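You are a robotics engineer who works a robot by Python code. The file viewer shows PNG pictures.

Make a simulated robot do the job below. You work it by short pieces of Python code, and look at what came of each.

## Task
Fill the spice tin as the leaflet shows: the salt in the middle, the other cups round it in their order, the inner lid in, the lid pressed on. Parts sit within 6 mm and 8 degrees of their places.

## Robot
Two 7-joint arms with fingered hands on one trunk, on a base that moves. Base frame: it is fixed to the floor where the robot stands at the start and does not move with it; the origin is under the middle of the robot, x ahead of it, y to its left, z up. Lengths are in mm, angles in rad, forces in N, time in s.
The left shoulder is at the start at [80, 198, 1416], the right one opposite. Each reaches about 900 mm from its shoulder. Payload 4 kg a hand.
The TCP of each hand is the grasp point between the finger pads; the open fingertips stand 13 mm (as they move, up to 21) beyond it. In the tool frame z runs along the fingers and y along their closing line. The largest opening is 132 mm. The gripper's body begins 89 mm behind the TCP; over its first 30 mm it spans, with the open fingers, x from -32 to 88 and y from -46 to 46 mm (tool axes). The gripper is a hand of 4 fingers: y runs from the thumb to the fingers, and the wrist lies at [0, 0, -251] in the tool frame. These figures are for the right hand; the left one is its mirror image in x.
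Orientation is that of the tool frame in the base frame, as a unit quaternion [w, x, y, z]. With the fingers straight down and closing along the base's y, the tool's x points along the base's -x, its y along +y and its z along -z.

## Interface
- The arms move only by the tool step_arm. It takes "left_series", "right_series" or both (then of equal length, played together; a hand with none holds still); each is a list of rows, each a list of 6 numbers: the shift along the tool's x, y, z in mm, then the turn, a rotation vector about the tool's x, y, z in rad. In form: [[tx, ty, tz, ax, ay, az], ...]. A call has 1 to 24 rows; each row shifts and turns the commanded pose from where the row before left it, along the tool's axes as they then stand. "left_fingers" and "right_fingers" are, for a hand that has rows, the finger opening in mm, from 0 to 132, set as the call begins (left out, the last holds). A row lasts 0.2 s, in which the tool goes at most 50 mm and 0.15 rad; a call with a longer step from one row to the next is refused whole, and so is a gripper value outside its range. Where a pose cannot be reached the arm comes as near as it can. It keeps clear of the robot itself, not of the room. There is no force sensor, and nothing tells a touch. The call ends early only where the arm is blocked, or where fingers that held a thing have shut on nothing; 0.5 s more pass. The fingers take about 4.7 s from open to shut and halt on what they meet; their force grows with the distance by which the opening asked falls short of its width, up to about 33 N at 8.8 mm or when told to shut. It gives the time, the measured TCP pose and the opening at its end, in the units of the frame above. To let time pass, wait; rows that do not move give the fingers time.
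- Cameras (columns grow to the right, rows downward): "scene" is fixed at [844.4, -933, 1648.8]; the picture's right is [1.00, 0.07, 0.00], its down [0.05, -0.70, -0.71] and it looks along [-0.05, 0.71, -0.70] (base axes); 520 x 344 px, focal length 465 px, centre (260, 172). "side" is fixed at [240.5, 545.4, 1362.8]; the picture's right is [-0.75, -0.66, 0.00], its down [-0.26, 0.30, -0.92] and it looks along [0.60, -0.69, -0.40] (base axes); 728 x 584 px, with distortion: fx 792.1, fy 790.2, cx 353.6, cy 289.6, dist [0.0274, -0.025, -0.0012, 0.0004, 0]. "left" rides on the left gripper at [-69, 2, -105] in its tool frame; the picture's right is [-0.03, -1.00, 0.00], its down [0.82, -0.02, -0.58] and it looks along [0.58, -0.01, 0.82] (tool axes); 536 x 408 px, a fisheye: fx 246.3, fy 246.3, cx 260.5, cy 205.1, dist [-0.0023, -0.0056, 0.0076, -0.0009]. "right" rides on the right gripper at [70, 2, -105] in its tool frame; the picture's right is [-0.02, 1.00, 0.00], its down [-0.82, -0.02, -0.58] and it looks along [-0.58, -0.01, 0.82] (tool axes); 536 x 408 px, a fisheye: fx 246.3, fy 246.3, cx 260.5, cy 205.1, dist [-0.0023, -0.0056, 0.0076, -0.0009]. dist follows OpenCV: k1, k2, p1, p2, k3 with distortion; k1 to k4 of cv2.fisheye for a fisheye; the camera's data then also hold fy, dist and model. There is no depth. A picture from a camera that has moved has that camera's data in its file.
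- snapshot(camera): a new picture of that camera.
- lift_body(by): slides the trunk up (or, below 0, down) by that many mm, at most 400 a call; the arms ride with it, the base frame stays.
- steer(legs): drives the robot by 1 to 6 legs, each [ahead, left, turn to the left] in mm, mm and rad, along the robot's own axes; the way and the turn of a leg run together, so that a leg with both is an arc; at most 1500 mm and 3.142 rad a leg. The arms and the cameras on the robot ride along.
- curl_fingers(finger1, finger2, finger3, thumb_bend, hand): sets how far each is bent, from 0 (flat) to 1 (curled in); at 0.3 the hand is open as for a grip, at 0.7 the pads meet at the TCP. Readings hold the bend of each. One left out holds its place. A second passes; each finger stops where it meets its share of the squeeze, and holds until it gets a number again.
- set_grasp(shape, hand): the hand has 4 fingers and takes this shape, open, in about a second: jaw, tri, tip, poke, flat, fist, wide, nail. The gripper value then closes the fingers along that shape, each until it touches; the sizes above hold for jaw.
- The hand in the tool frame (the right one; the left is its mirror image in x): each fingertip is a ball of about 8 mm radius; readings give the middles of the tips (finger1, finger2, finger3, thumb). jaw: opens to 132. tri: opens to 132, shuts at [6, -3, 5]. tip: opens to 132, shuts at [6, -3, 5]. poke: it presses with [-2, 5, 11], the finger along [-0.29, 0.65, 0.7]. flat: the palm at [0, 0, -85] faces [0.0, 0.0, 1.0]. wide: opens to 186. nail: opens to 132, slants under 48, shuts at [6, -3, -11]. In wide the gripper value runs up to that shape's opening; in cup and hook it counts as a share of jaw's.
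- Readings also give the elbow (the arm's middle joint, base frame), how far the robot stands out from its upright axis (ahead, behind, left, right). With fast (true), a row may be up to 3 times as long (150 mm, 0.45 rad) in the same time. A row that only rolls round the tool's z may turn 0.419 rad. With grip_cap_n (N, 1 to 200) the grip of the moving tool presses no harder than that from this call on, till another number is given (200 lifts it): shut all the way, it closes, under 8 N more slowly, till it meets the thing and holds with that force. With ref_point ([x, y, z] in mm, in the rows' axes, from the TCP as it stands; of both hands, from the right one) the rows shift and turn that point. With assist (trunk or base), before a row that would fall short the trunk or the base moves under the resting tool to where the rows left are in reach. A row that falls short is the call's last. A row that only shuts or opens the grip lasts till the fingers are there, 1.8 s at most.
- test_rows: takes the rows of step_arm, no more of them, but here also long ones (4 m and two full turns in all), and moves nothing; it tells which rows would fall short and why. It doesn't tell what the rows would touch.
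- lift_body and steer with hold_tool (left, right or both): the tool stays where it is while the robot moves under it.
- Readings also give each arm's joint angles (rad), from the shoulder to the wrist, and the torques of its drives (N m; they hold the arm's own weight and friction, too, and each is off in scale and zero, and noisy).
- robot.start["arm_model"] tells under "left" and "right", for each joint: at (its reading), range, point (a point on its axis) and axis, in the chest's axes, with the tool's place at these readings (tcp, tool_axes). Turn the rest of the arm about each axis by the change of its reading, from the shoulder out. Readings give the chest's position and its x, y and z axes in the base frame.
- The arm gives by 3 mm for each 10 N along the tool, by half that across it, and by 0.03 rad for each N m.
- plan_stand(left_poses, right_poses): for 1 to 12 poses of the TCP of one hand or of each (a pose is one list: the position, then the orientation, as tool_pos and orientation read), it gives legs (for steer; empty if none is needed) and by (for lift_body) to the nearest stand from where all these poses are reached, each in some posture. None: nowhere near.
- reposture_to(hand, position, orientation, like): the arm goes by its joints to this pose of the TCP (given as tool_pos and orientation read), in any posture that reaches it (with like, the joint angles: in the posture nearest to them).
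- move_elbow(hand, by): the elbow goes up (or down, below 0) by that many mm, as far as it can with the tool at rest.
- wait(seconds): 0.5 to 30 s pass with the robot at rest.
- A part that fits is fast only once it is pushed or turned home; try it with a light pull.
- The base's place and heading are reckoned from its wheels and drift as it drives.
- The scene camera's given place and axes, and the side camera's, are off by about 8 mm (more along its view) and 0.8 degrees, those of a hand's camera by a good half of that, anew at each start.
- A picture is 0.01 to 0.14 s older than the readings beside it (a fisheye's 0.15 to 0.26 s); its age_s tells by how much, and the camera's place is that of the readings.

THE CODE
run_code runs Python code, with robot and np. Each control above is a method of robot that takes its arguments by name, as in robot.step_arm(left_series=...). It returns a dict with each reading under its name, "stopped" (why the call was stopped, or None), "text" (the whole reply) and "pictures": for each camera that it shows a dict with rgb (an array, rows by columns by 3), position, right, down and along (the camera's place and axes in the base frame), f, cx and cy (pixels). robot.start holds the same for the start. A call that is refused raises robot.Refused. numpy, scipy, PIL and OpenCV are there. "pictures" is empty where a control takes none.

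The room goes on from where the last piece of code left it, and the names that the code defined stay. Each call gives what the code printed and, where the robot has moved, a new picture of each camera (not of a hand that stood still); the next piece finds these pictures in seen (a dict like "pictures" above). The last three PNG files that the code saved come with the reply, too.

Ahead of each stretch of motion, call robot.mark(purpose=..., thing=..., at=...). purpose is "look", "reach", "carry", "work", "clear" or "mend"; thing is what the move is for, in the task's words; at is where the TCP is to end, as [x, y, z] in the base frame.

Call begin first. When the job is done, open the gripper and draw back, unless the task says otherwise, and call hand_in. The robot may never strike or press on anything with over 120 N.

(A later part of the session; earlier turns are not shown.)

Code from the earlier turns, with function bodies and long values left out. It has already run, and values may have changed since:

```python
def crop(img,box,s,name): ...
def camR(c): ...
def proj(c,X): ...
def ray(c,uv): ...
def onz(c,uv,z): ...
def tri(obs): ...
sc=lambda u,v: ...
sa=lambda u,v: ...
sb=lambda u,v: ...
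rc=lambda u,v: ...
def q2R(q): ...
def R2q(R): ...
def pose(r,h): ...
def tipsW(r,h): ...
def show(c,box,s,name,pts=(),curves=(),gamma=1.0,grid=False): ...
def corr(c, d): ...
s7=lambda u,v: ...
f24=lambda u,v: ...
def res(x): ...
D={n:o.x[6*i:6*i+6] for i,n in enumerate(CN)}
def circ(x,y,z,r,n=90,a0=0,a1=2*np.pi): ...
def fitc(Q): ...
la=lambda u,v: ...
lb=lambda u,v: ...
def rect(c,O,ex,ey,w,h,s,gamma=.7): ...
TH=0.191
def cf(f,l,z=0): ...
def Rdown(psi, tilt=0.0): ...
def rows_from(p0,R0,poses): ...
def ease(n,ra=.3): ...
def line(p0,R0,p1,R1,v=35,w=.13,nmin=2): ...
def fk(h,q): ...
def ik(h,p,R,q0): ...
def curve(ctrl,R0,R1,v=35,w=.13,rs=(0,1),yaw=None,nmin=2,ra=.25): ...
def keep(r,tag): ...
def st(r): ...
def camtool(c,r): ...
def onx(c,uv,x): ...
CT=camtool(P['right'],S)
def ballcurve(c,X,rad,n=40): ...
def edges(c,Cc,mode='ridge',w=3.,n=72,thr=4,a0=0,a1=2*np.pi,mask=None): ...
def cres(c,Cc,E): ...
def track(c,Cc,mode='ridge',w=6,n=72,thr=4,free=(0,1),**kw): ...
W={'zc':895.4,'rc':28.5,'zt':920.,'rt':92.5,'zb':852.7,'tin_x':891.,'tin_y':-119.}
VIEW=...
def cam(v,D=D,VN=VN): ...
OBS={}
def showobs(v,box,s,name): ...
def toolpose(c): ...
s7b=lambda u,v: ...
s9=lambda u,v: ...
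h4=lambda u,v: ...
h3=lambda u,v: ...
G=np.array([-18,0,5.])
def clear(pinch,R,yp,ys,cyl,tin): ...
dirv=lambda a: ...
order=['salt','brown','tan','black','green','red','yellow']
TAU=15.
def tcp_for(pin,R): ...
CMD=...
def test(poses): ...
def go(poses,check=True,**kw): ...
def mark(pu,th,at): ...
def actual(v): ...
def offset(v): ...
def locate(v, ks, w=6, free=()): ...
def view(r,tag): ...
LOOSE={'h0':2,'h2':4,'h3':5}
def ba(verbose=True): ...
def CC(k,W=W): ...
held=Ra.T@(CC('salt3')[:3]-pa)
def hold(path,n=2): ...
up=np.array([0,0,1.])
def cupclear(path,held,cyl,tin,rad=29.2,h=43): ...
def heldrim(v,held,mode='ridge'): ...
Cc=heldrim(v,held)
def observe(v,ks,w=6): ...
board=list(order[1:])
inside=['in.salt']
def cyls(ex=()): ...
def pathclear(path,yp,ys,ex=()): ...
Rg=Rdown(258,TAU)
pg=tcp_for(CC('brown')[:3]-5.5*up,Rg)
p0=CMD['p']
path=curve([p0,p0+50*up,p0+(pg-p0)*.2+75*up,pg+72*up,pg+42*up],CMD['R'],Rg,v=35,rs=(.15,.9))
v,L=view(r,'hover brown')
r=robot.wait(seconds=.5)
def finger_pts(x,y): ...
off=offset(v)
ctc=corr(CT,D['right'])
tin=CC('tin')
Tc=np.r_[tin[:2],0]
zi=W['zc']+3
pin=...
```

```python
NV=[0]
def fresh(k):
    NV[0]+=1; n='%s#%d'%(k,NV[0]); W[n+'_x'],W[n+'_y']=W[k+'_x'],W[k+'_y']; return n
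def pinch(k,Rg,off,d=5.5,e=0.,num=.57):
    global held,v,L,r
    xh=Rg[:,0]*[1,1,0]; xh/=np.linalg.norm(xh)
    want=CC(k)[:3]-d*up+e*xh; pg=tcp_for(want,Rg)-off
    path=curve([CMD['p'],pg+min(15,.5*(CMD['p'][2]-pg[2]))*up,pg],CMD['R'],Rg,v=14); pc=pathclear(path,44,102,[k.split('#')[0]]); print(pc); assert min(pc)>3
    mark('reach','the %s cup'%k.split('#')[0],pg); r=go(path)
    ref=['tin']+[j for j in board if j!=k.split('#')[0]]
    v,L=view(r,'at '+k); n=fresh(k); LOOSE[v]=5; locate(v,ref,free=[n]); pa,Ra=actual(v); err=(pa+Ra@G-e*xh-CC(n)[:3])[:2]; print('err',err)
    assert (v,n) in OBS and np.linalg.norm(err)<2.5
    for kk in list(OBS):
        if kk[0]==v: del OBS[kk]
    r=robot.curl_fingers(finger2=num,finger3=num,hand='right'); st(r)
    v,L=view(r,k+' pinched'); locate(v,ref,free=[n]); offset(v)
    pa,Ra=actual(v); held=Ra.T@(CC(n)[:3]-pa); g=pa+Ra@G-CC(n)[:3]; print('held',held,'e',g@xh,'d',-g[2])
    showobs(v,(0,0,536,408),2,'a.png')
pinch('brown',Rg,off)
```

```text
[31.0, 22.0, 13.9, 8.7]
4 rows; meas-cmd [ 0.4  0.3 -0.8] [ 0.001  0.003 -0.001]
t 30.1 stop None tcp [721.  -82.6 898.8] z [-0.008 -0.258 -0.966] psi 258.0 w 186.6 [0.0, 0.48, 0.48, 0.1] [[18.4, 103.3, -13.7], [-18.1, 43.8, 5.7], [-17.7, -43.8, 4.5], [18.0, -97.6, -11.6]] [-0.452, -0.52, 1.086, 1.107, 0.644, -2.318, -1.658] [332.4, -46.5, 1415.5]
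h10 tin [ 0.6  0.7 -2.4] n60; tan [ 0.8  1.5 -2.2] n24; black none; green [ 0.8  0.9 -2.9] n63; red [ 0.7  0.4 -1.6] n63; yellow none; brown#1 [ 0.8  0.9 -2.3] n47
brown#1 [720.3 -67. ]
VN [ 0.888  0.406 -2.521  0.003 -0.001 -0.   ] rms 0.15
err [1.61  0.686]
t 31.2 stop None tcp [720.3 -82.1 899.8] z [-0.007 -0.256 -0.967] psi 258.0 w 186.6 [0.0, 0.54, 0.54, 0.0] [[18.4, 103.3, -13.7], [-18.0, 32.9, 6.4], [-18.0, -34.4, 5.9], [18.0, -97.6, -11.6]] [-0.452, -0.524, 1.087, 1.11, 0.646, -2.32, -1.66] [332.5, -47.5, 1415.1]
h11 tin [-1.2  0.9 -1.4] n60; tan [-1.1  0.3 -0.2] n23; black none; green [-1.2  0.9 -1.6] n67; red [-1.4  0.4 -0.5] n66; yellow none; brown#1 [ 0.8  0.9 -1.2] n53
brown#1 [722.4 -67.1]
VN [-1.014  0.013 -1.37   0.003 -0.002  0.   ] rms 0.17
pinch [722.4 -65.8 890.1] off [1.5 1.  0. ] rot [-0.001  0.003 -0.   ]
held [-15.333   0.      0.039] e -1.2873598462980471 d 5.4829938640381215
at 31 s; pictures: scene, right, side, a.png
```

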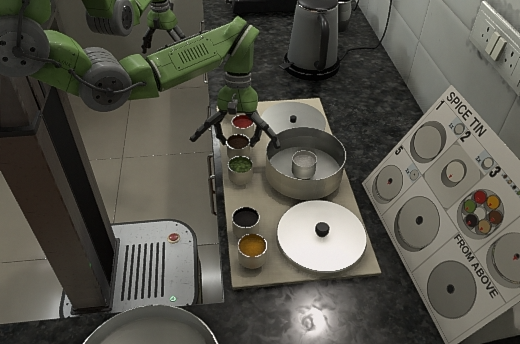

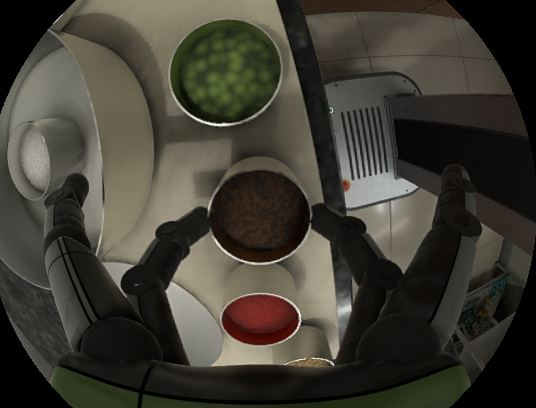

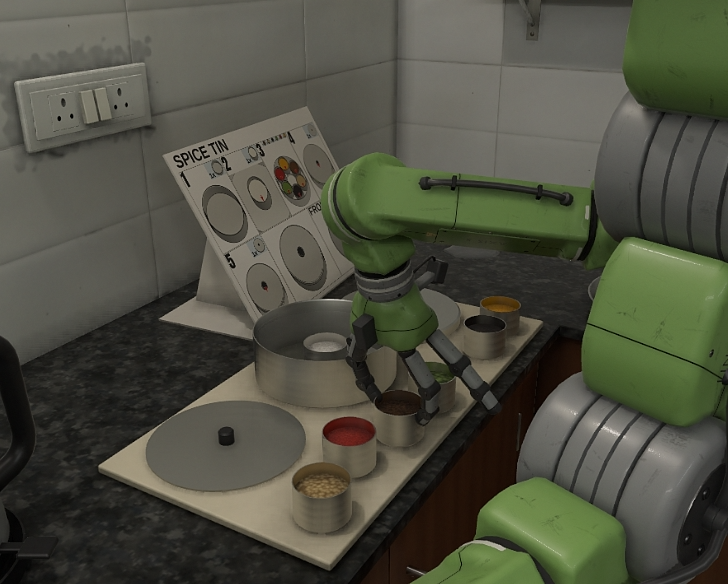

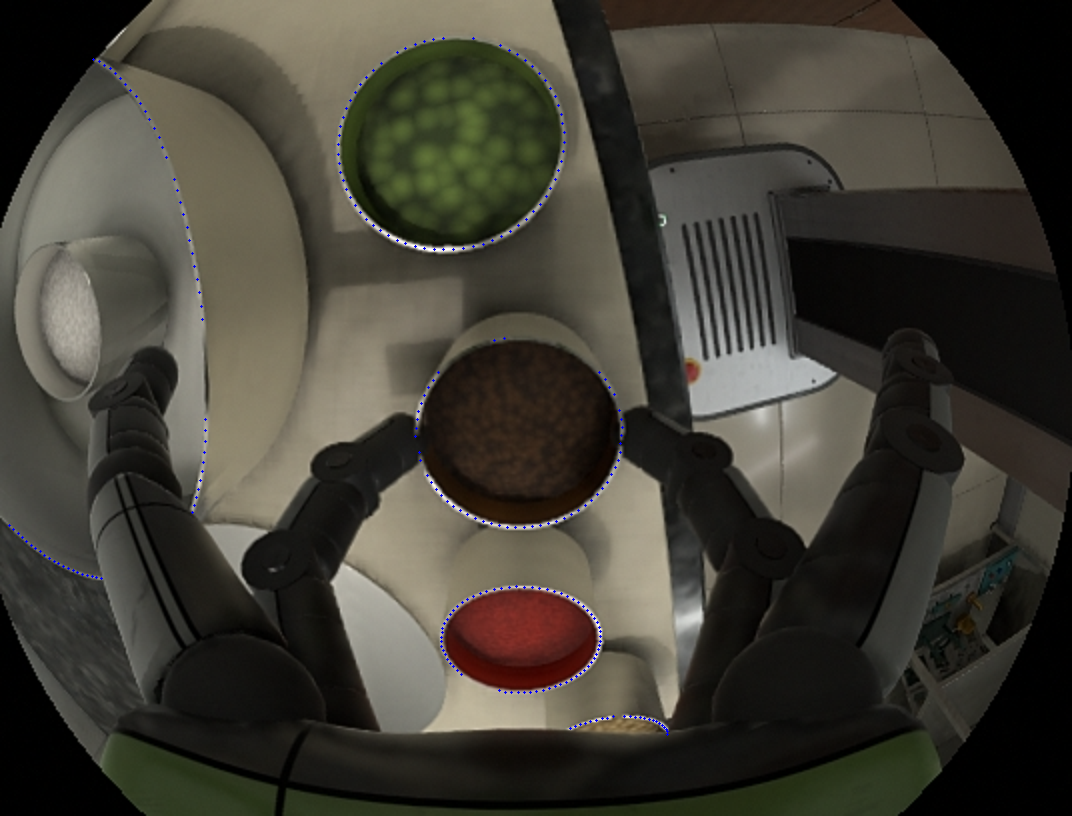

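```python
SLOT={'brown':298.8,'tan':239.4,'black':180.,'green':120.6,'red':61.2,'yellow':0.}; RR=60.6
def slot(k,rad=RR): return np.r_[CC('tin')[:2],W['zc']+3]+rad*dirv(SLOT[k])
def measure(tag,k):
    global v,L,Cc,held
    v,L=view(r,tag); n=fresh('tin')
    locate(v,['tin']); offset(v); Cc=heldrim(v,held); pa,Ra=actual(v); held=Ra.T@(Cc[:3]-pa)
    pol=lambda X:'r %.1f a %.1f'%(np.linalg.norm(X[:2]-CC('tin')[:2]),(np.degrees(np.arctan2(*(X[:2]-CC('tin')[:2])[::-1])-TH))%360)
    print('held',pol(Cc),'to go',(slot(k)-Cc[:3]).round(1))
    cv=[circ(*Cc,48),circ(Cc[0],Cc[1],Cc[2]-41,28.9,36),circ(*CC('tin'),120)]
    for j in inside:
        c2,E=track(cam(v),CC(j),w=4,thr=3)
        if c2 is not None: print(j,pol(c2),(c2-CC(j))[:2].round(1),len(E[0]))
        cv.append(circ(*CC(j),36))
    show(cam(v),(90,60,440,370),3.2,'a.png',curves=cv,gamma=.7)
def carry(k,Rp,h=72):
    global r
    pp=slot(k,RR-1.5)-Rp@held; p0=CMD['p']
    path=curve([p0,p0+65*up,p0+(pp-p0)*.1+100*up,pp+(p0-pp)*.1+100*up,pp+90*up,pp+h*up],CMD['R'],Rp,v=28,rs=(.15,.9))
    a=cupclear(path,held,cyls([k]),CC('tin')); b=pathclear(path,35,102,[k]); print(a,b); assert min(a)>6 and min(b)>4
    mark('carry','the %s cup'%k,slot(k)-Rp@held); r=go(hold(path)); board.remove(k); measure(k+' over tin',k)
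carry('brown',Rdown(292,TAU))
```

```text
[22.6, 22.4, 21.6, 32.6, 39.0, 30.4, 32.5, 33.9, 34.8, 43.4, 50.2, 42.0, 28.5, 13.7, 8.5] [12.2, 22.3, 39.7, 49.8, 58.7, 59.2, 63.9, 66.5, 63.9, 66.9, 71.4, 71.7, 61.9, 46.8, 41.7]
17 rows; meas-cmd [ 0.7  0.4 -1. ] [ 0.001  0.001 -0.001]
t 34.7 stop None tcp [ 933.5 -175.   973.6] z [ 0.14  -0.216 -0.966] psi 291.9 w 186.6 [0.0, 0.55, 0.54, 0.0] [[18.4, 103.3, -13.7], [-18.0, 32.9, 6.4], [-18.0, -34.4, 5.9], [18.0, -97.6, -11.6]] [-0.033, 0.051, 0.785, 1.038, 0.539, -2.222, -2.758] [333.5, -46.9, 1413.9]
h12 tin [-0.5 -0.3 -0.9] n99
VN [-0.571 -0.016 -0.698 -0.001  0.     0.   ] rms 0.19
pinch [ 925.  -160.9  964.7] off [ 1.   1.  -0.4] rot [-0.001  0.001 -0.004]
held rim [ 926.  -161.7  969.9] pred [ 925.7 -162.   970.2] 47 in tool [-15.5  -0.3   0.3]
held r 58.9 a 300.5 to go [ -0.2  -2.4 -71.3]
in.salt r 0.6 a 174.6 [-0.2  0.4] 31
at 35 s; pictures: scene, right, side, a.png
```

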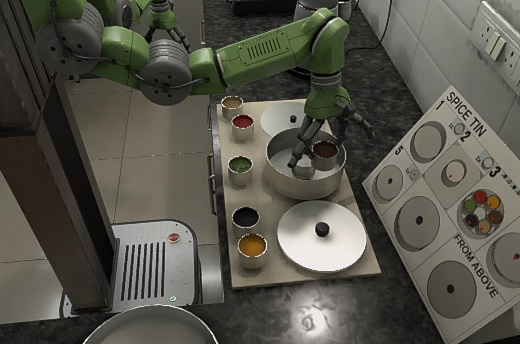

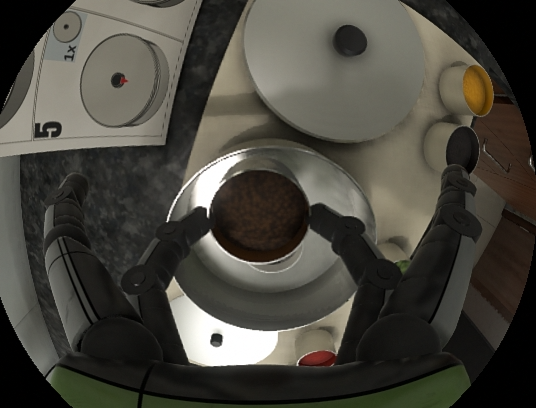

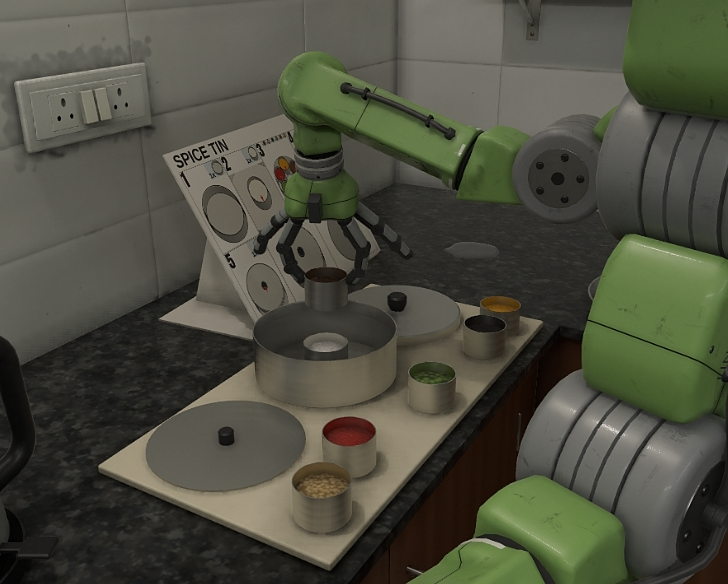

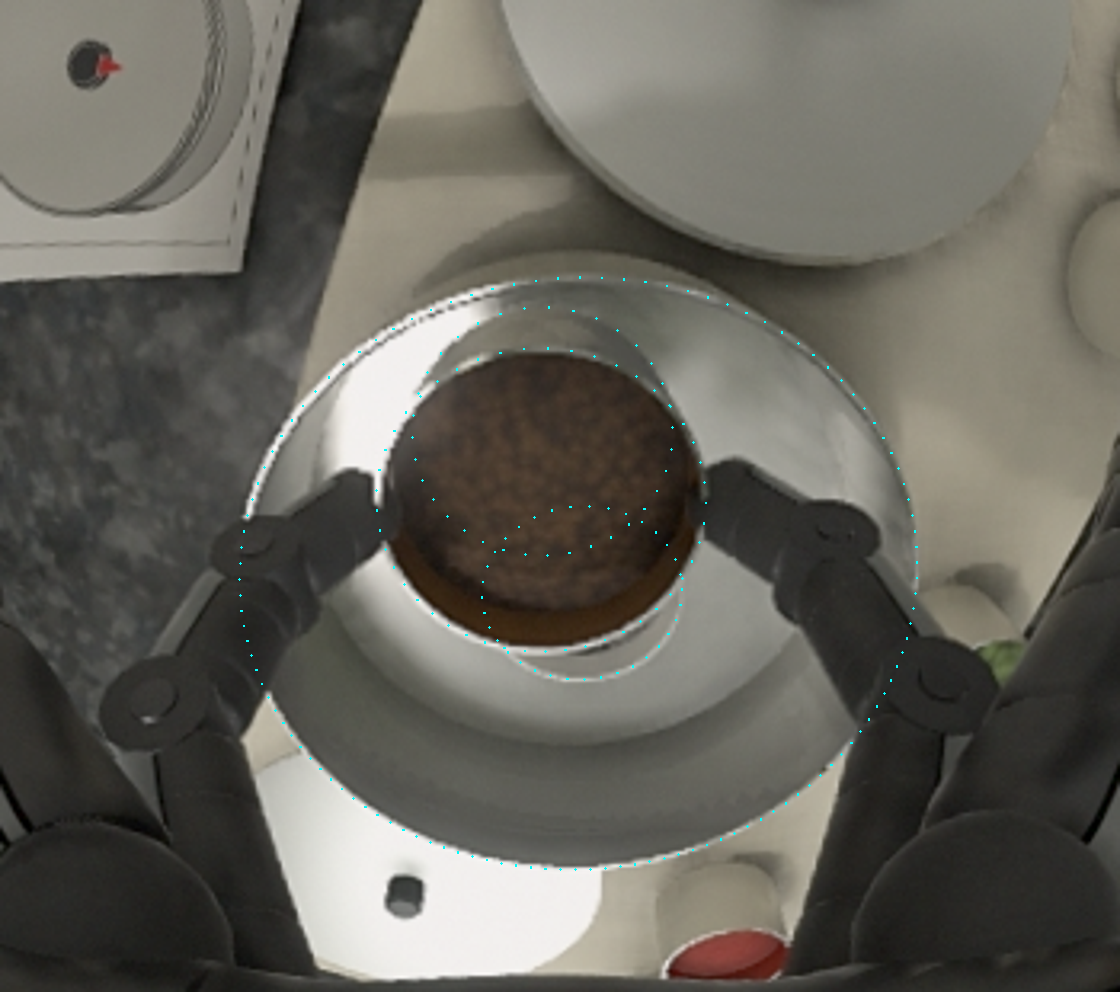

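```python
def lower(k,h,rad=RR,da=0.,vv=9,nh=2,meas=True):
    global r
    tg=np.r_[CC('tin')[:2],W['zc']+3+h]+rad*dirv(SLOT[k]+da); pp=CMD['p']+tg-Cc[:3]; dz=CMD['p'][2]-pp[2]
    mark('carry','the %s cup'%k,pp-h*up)
    r=go(hold(curve([CMD['p'],pp+.4*dz*up,pp],CMD['R'],CMD['R'],v=vv),nh))
    if meas: measure('%s h%d'%(k,h),k)
lower('brown',47)
```

```text
6 rows; meas-cmd [-1.4 -1.2 -2.3] [ 0.001  0.001 -0.001]
t 36.0 stop None tcp [ 931.2 -179.   948. ] z [ 0.14  -0.216 -0.966] psi 291.9 w 186.6 [0.0, 0.55, 0.54, 0.0] [[18.4, 103.3, -13.7], [-18.0, 32.9, 6.4], [-18.0, -34.4, 5.9], [18.0, -97.6, -11.6]] [-0.024, 0.052, 0.726, 1.037, 0.487, -2.131, -2.806] [333.6, -47.0, 1413.9]
h13 tin [ 0.9 -0.5  1.4] n98
VN [0.253 0.716 1.314 0.002 0.002 0.   ] rms 0.22
pinch [ 923.6 -164.4  938.6] off [-0.2 -0.1 -2.2] rot [-0.002  0.002 -0.003]
held rim [ 924.5 -165.3  944. ] pred [ 924.5 -165.2  943.8] 44 in tool [-15.4  -0.3   0.2]
held r 60.8 a 297.2 to go [  1.2   1.2 -45.4]
in.salt r 0.6 a 183.3 [-0.2  0.3] 46
at 36 s; pictures: scene, right, side, a.png
```

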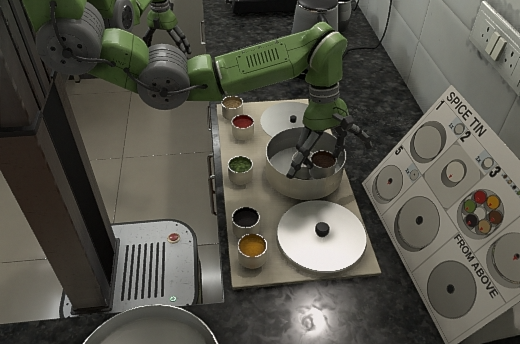

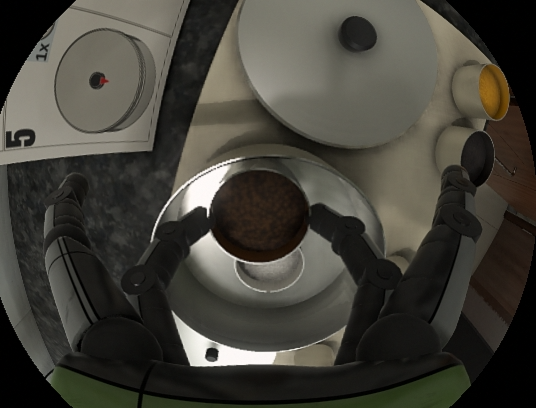

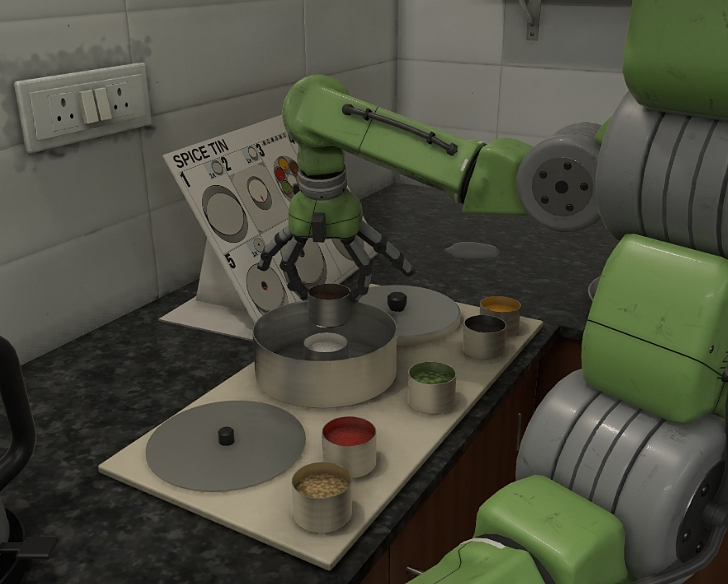

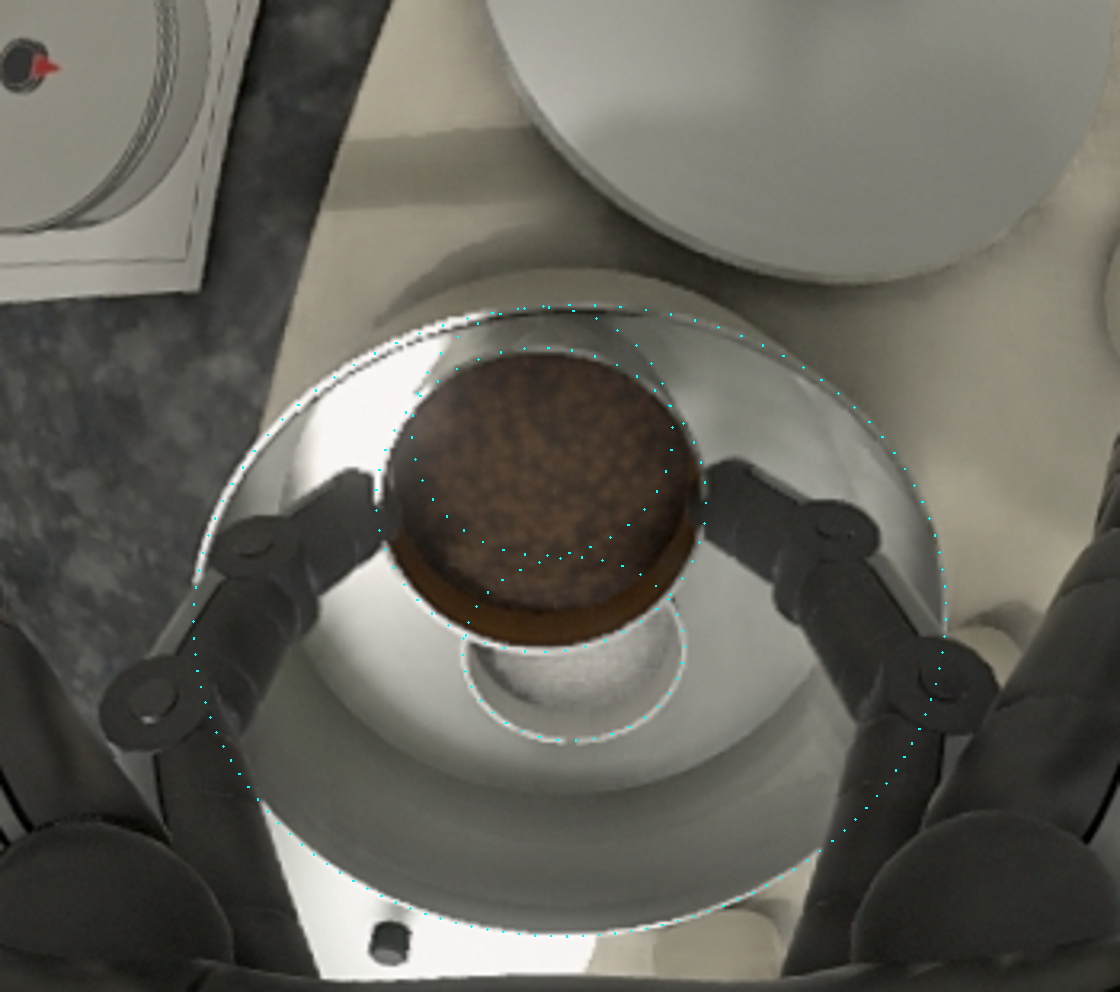

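```python
OM=np.array([.3,.15,-.5])
def lower(k,h,rad=RR,da=0.,vv=9,nh=2,meas=True,mix=.5):
    global r
    pa,Ra=actual(v); of=pa+Ra@G-(CMD['p']+CMD['R']@G)
    tg=np.r_[CC('tin')[:2],W['zc']+3+h]+rad*dirv(SLOT[k]+da); pp=CMD['p']+tg-Cc[:3]+mix*(of-OM); dz=CMD['p'][2]-pp[2]
    mark('carry','the %s cup'%k,pp-h*up)
    r=go(hold(curve([CMD['p'],pp+.4*dz*up,pp],CMD['R'],CMD['R'],v=vv),nh))
    if meas: measure('%s h%d'%(k,h),k)
lower('brown',0,vv=10)
```

```text
8 rows; meas-cmd [-0.2 -1.3 -0.6] [ 0.001  0.001 -0.001]
t 37.8 stop None tcp [ 933.3 -178.   903.5] z [ 0.14  -0.216 -0.966] psi 291.9 w 186.6 [0.0, 0.55, 0.54, 0.0] [[18.4, 103.3, -13.7], [-18.0, 32.9, 6.4], [-18.0, -34.4, 5.9], [18.0, -97.6, -11.6]] [-0.026, 0.089, 0.62, 0.995, 0.396, -1.963, -2.868] [333.7, -46.9, 1413.9]
h14 tin [-0.6 -0.4 -0.5] n47
VN [-0.549  0.054 -0.356 -0.001 -0.001 -0.   ] rms 0.22
pinch [ 925.1 -162.7  894.1] off [ 0.3  0.6 -0.5] rot [ 0.001  0.001 -0.003]
held rim [ 926.  -163.5  899.2] pred [ 926.  -163.6  899.4] 52 in tool [-15.5  -0.4   0.4]
held r 60.3 a 299.4 to go [-0.3 -0.7 -0.6]
in.salt r 0.9 a 143.6 [-0.5  0.8] 72
at 38 s; pictures: scene, right, side, a.png
```

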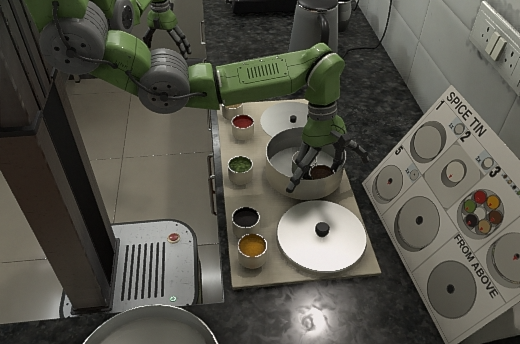

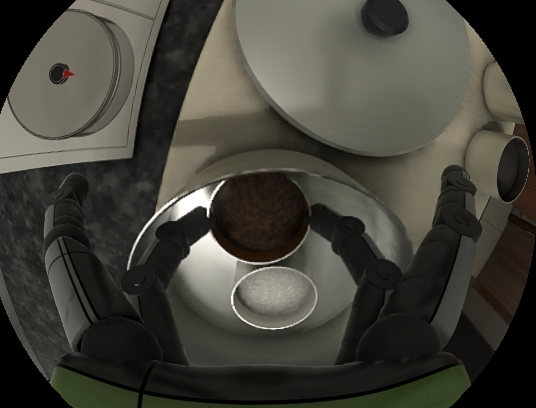

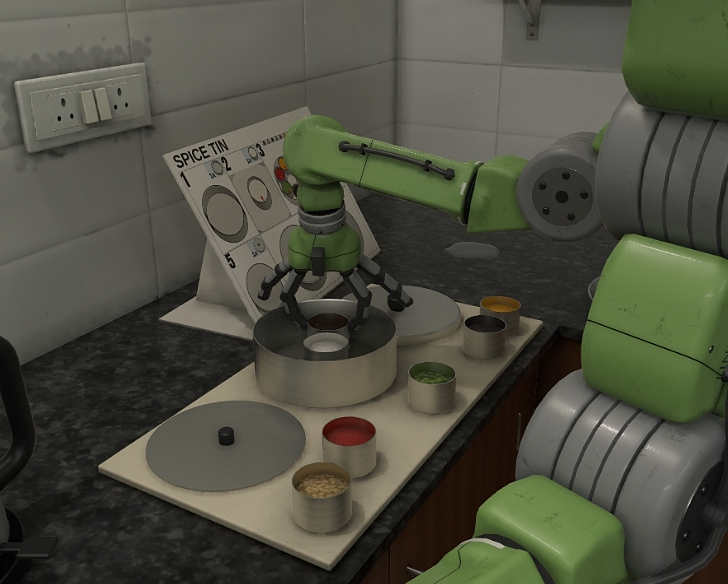

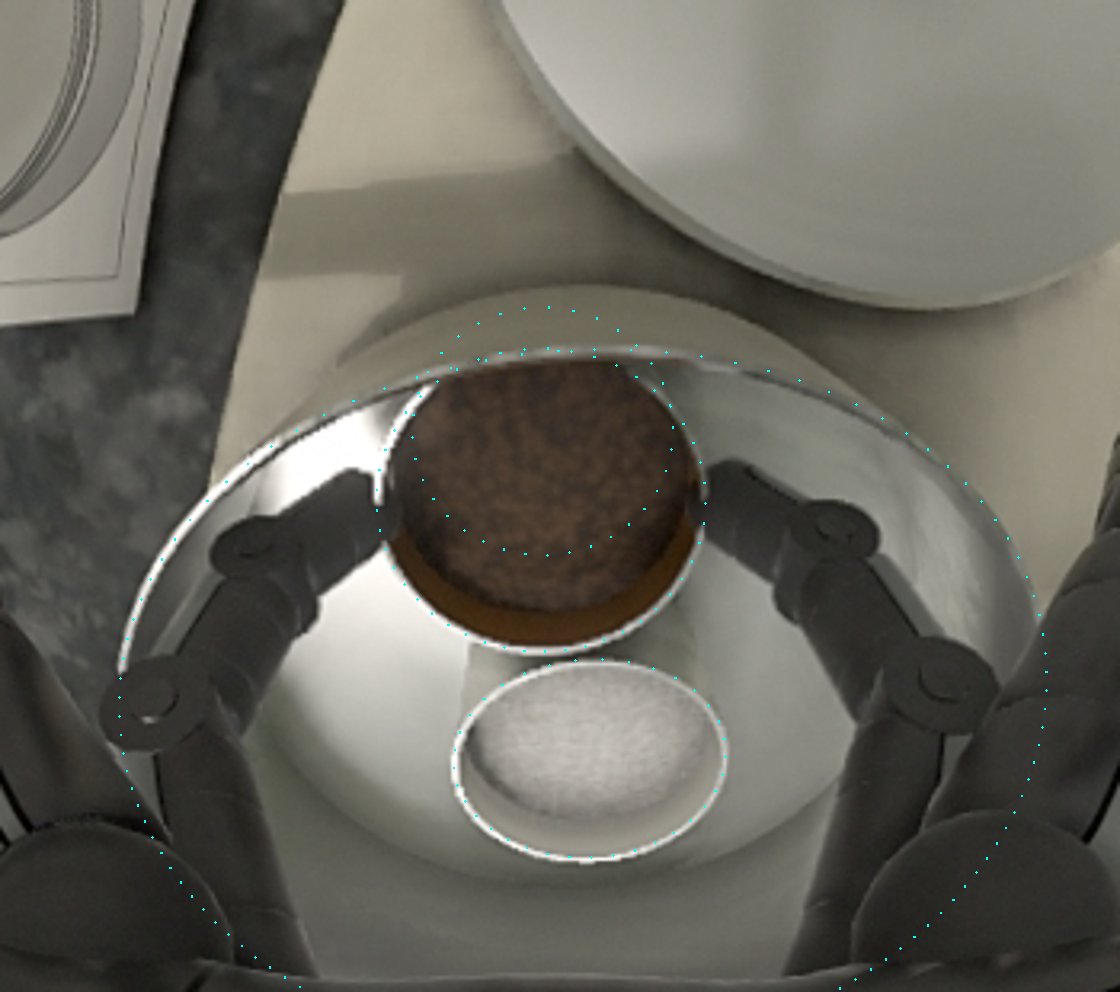

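```python
def pol(X): return 'r %.1f a %.1f'%(np.linalg.norm(X[:2]-CC('tin')[:2]),(np.degrees(np.arctan2(*(X[:2]-CC('tin')[:2])[::-1])-TH))%360)
def release(k,num=.52):
    global r,v,L
    mark('clear','the %s cup'%k,CMD['p']+50*up)
    r=robot.curl_fingers(finger2=num,finger3=num,hand='right'); st(r)
    v,L=view(r,k+' released'); W['in.%s_x'%k],W['in.%s_y'%k]=Cc[:2]; inside.append('in.'+k)
    locate(v,['tin'],free=inside,w=4); offset(v)
    for j in inside: print(j,pol(CC(j)))
    showobs(v,(90,100,440,370),3.2,'a.png')
release('brown')
for a in (240,250,260,270): print(a,{k:round(float(v),1) for k,v in clear(CC('tan')[:3]-5*up,Rdown(a,TAU),44,102,cyls(['tan']),CC('tin')).items()})
```

```text
t 38.9 stop None tcp [ 933.3 -178.1  903.7] z [ 0.14  -0.216 -0.966] psi 291.9 w 186.6 [0.0, 0.52, 0.51, 0.0] [[18.4, 103.3, -13.7], [-17.7, 37.7, 4.4], [-17.7, -37.9, 5.6], [18.0, -97.6, -11.6]] [-0.026, 0.089, 0.62, 0.995, 0.398, -1.965, -2.868] [333.7, -46.9, 1413.9]
h15 tin [-0.7 -0.  -0.5] n47; in.salt [-1.4  1.2 -0.9] n72; in.brown [-0.8 -0.4 -0.6] n48
in.salt [ 886.  -116.9]
in.brown [ 925.9 -163.9]
VN [-0.441 -0.355 -0.585 -0.002 -0.001 -0.   ] rms 0.17
pinch [ 925.  -163.1  894.4] off [ 0.3  0.2 -0.1] rot [ 0.002  0.002 -0.003]
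in.salt r 1.1 a 136.9
in.brown r 60.5 a 299.1
240 {'pinch-cup': 29.0, 'pinch-tin': 148.0, 'spare-cup': 24.2, 'spare-tin': 85.7}
250 {'pinch-cup': 36.6, 'pinch-tin': 154.5, 'spare-cup': 36.8, 'spare-tin': 93.6}
260 {'pinch-cup': 44.3, 'pinch-tin': 161.3, 'spare-cup': 50.5, 'spare-tin': 105.5}
270 {'pinch-cup': 51.8, 'pinch-tin': 168.0, 'spare-cup': 63.7, 'spare-tin': 120.4}
at 39 s; pictures: scene, side, a.png
```

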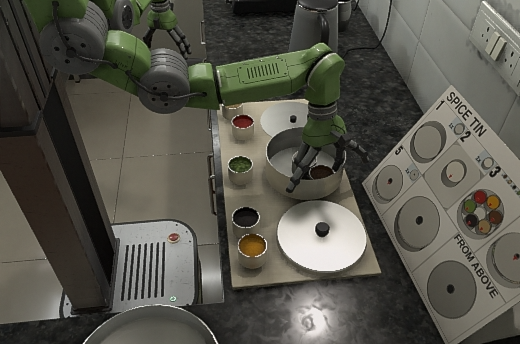

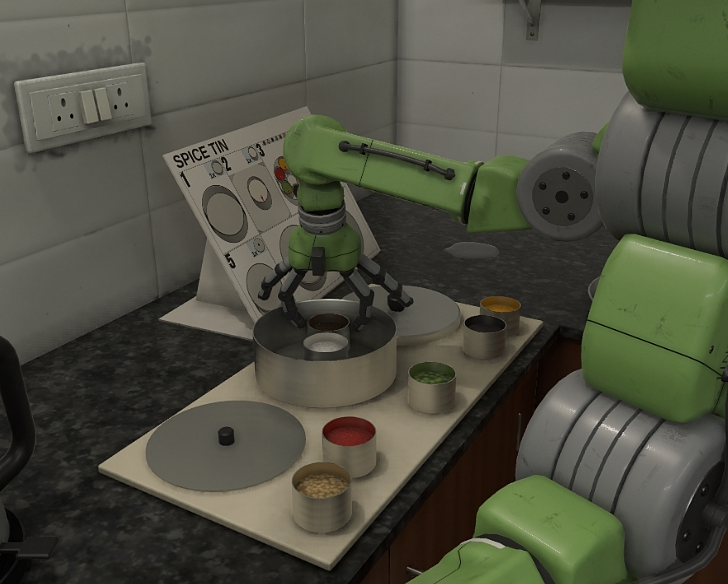

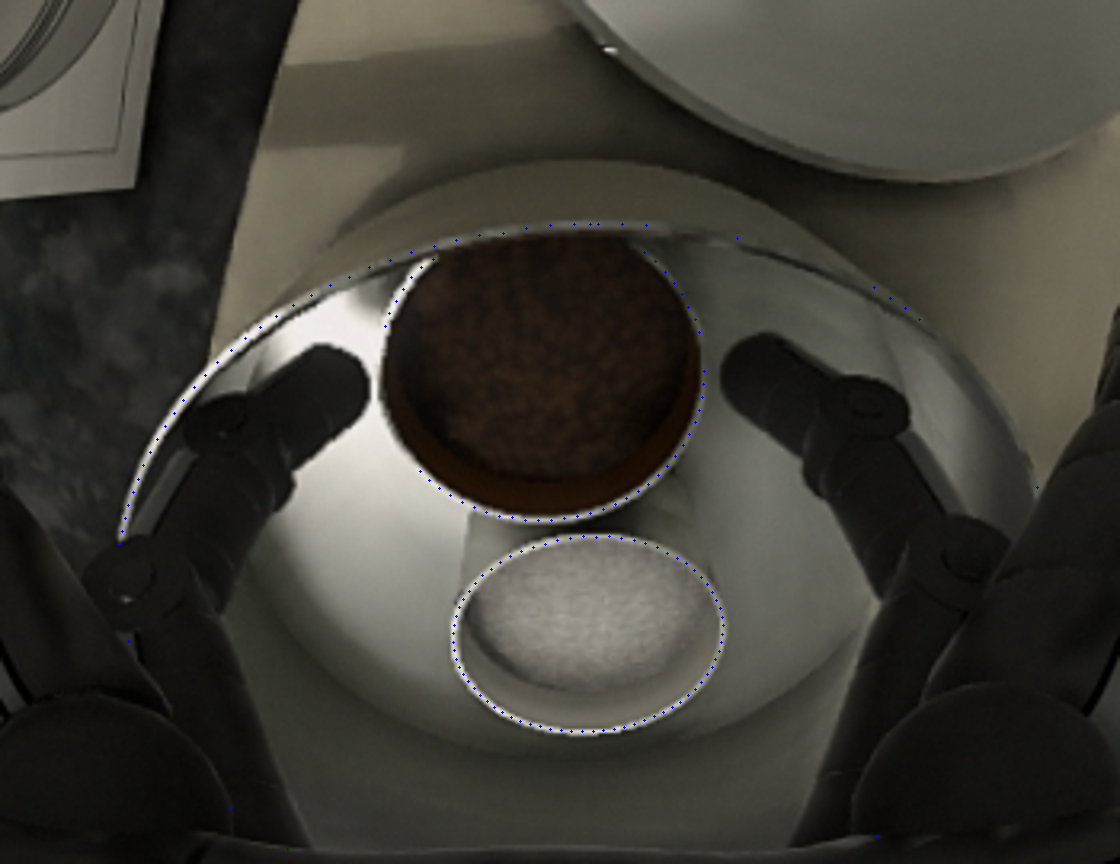

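```python
def approach(k,psi,tau=TAU,h=40,e=0.):
    global r,v,L,Rg,off
    Rg=Rdown(psi,tau); pg=tcp_for(CC(k)[:3]-5.5*up+e*dirv(psi),Rg)-OM; p0=CMD['p']
    path=[(p0+6*up,CMD['R'])]+curve([p0+10*up,p0+50*up,p0+(pg-p0)*.15+75*up,pg+(p0-pg)*.1+75*up,pg+h*up],CMD['R'],Rg,v=38,rs=(.12,.95),ra=.2)
    pc=pathclear(path,38,102); print(pc); assert min(pc[2:])>5
    mark('reach','the %s cup'%k,pg); r=go(path)
    r=robot.curl_fingers(finger2=.48,finger3=.48,hand='right'); st(r)
    v,L=view(r,'hover '+k); locate(v,['tin']+board); off=offset(v); showobs(v,(0,0,536,408),2,'a.png')
def scenecheck():
    c=corr(L['pics']['scene'],D['scene'])
    o=[]
    for j in ['tin']+inside+board:
        c2,E=track(c,CC(j),w=3,n=120 if j=='tin' else 72)
        if c2 is not None: o.append('%s %s n%d'%(j,(c2-CC(j))[:2].round(1),len(E[0])))
    print('scene','; '.join(o))
approach('tan',255,e=2); scenecheck()
```

```text
[0.6, 10.0, 25.1, 53.8, 55.8, 42.8, 41.5, 41.1, 55.2, 60.5, 56.9, 46.2, 33.9, 28.1]
14 rows; meas-cmd [-2.1 -0.7 -0.5] [0.004 0.002 0.001]
t 42.2 stop None tcp [684.9  74.8 939.6] z [-0.02  -0.255 -0.967] psi 255.1 w 186.6 [0.0, 0.52, 0.52, 0.0] [[18.4, 103.3, -13.7], [-17.7, 37.7, 4.4], [-17.7, -37.9, 5.6], [18.0, -97.6, -11.6]] [-0.789, -0.192, 1.204, 0.649, 0.789, -2.416, -1.19] [332.0, -46.8, 1414.7]
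t 43.2 stop None tcp [684.5  75.3 939.2] z [-0.02  -0.255 -0.967] psi 255.1 w 186.6 [0.0, 0.48, 0.48, 0.0] [[18.4, 103.3, -13.7], [-18.5, 43.8, 5.3], [-18.0, -43.1, 5.4], [18.0, -97.6, -11.6]] [-0.789, -0.192, 1.204, 0.649, 0.789, -2.414, -1.19] [332.0, -46.6, 1414.7]
h16 tin [-3.9  2.2  3. ] n26; tan [-0.4  0.5  0.6] n58; black none; green none; red [-0.2  0.4  0.2] n72; yellow none
VN [ 0.126 -0.229  0.404  0.002 -0.003  0.   ] rms 0.14
pinch [687.1  91.6 929.9] off [-1.1  0.  -0.7] rot [-0.     0.001 -0.001]
scene tin [ 0.  -0.6] n107; in.salt [ 0.1 -1.4] n64; in.brown [ 0.6 -0.8] n49; tan [-0.1 -0.5] n70; black [-0.4  0.6] n68; green [0.5 0.8] n64; red [ 0.  -0.2] n69; yellow [-0.1 -0.1] n63
at 43 s; pictures: scene, right, side, a.png
```

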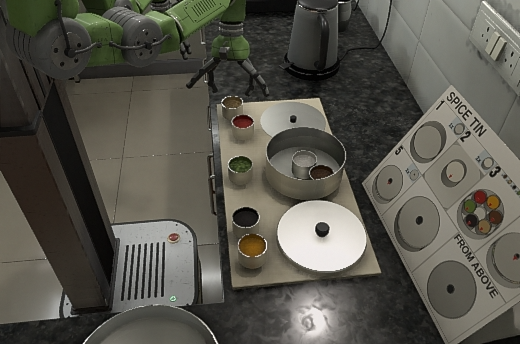

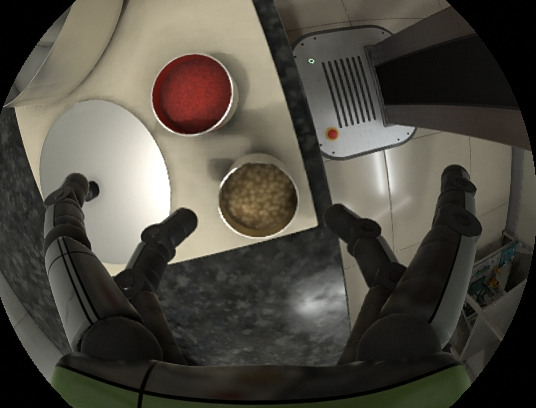

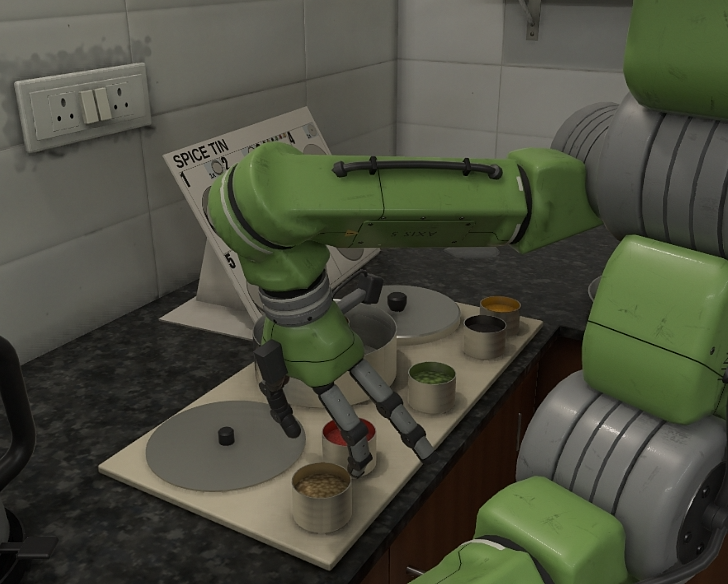

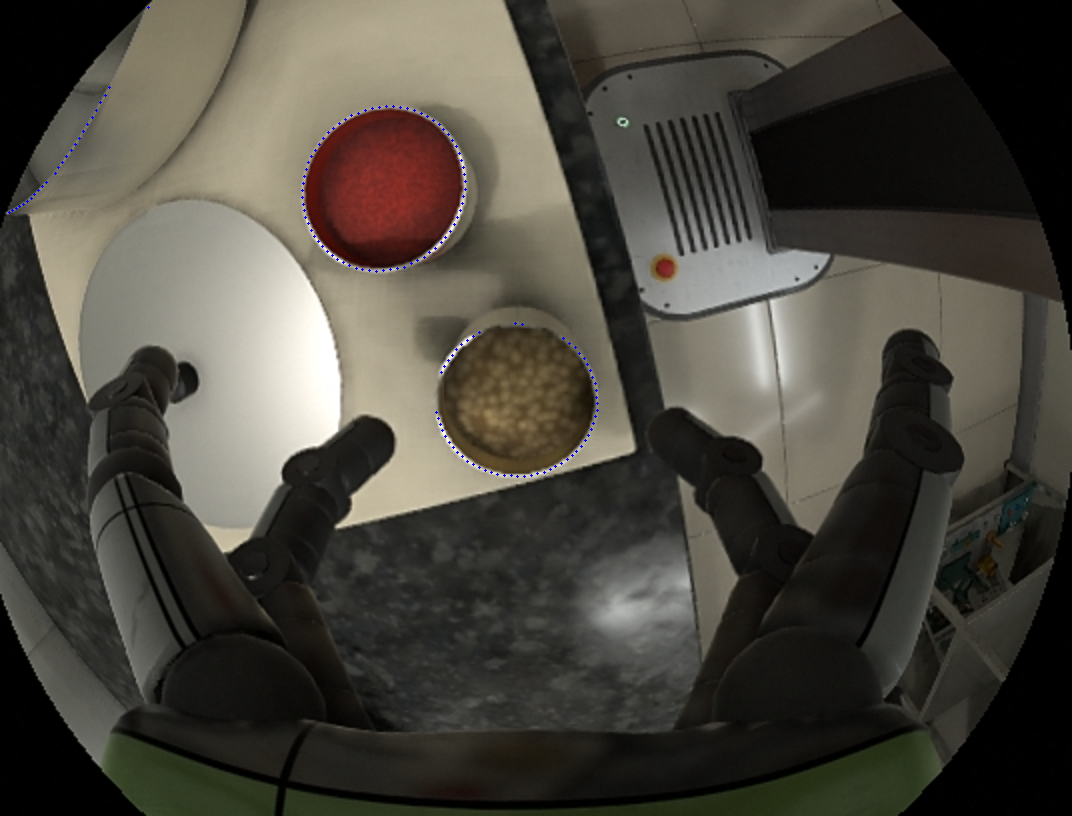

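```python
def bestpsi(k,tau=TAU,yp=38):
    best=None
    for o_ in np.arange(-4,20,1.):
        R=Rdown(SLOT[k]-o_,tau); p=slot(k)-R@held
        o=clear(p+R@G,R,yp,102,cyls([k]),CC('tin')); m=min(o.values())
        if best is None or m>best[0]: best=(m,SLOT[k]-o_,o)
    print('psi',best[1],{a:round(float(b),1) for a,b in best[2].items()}); return best[1]
pinch('tan',Rg,(off+OM)/2,e=2)
carry('tan',Rdown(bestpsi('tan'),TAU))
```

```text
[45.7, 40.7, 38.4, 38.4]
4 rows; meas-cmd [-1.2  0.3 -0.3] [0.002 0.001 0.004]
t 44.5 stop None tcp [686.5  75.9 899.9] z [-0.018 -0.256 -0.966] psi 255.2 w 186.6 [0.0, 0.48, 0.48, 0.0] [[18.4, 103.3, -13.7], [-18.5, 43.8, 5.3], [-18.0, -43.1, 5.4], [18.0, -97.6, -11.6]] [-0.791, -0.131, 1.031, 0.696, 0.712, -2.3, -1.26] [332.0, -46.5, 1414.4]
h17 tin none; black none; green none; red [-0.1  0.8 -0.7] n65; yellow none; tan#5 [-0.2  0.9 -0.1] n53
tan#5 [688.6  93.9]
VN [-0.105 -0.286 -0.577  0.003 -0.001 -0.   ] rms 0.16
err [-0.083  0.811]
t 45.6 stop None tcp [686.6  75.7 899.9] z [-0.02  -0.255 -0.967] psi 255.1 w 186.6 [0.0, 0.54, 0.55, 0.0] [[18.4, 103.3, -13.7], [-18.2, 35.0, 5.3], [-17.7, -33.3, 5.0], [18.0, -97.6, -11.6]] [-0.791, -0.133, 1.033, 0.698, 0.712, -2.3, -1.262] [332.0, -46.6, 1414.4]
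h18 tin none; black none; green none; red [0.7 0.7 0.4] n66; yellow none; tan#5 [-1.3  0.9  0.8] n47
tan#5 [686.6  94.3]
VN [ 0.544 -0.582  0.295  0.002  0.     0.   ] rms 0.16
pinch [687.6  92.7 891. ] off [-1.2  1.1  0.3] rot [0.002 0.003 0.   ]
held [-18.277   1.132   0.176] e 1.5069606834118714 d 4.594151550729748
psi 228.4 {'pinch-cup': 2.6, 'pinch-tin': 2.2, 'spare-cup': 17.1, 'spare-tin': 19.7}
[30.1, 29.8, 28.3, 31.5, 44.2, 51.0, 54.6, 56.6, 52.2, 36.6, 34.3, 34.4, 34.2, 36.1, 35.1, 25.6, 13.0, 8.5] [38.7, 40.3, 48.6, 64.1, 78.6, 82.3, 85.4, 87.1, 72.4, 64.9, 66.9, 69.3, 64.7, 65.4, 67.0, 58.4, 45.3, 40.7]
20 rows; meas-cmd [ 1.4 -1.1  0.9] [-0.001 -0.003  0.006]
t 50.0 stop None tcp [ 860.5 -190.   976.4] z [-0.128 -0.224 -0.966] psi 228.7 w 186.6 [0.0, 0.54, 0.55, 0.0] [[18.4, 103.3, -13.7], [-18.2, 35.0, 5.3], [-17.7, -33.3, 5.0], [18.0, -97.6, -11.6]] [-0.009, -0.124, 1.215, 0.653, 0.752, -2.466, -1.499] [334.1, -47.0, 1413.4]
h19 tin [-0.7 -0.1  1.2] n133
VN [ 0.048  0.501  1.038  0.002 -0.003 -0.001] rms 0.23
pinch [ 868.8 -174.8  966. ] off [ 1.5  0.2 -0. ] rot [-0.003 -0.002  0.006]
held rim [ 868.4 -172.8  970.5] pred [ 868.6 -172.9  970.6] 43 in tool [-18.4   1.3   0.2]
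held r 58.3 a 240.5 to go [ -1.9  -1.8 -72. ]
in.salt r 0.7 a 165.5 [ 0.2 -0.6] 34
in.brown r 60.9 a 299.4 [ 0.5 -0.1] 31
at 50 s; pictures: scene, right, side, a.png
```

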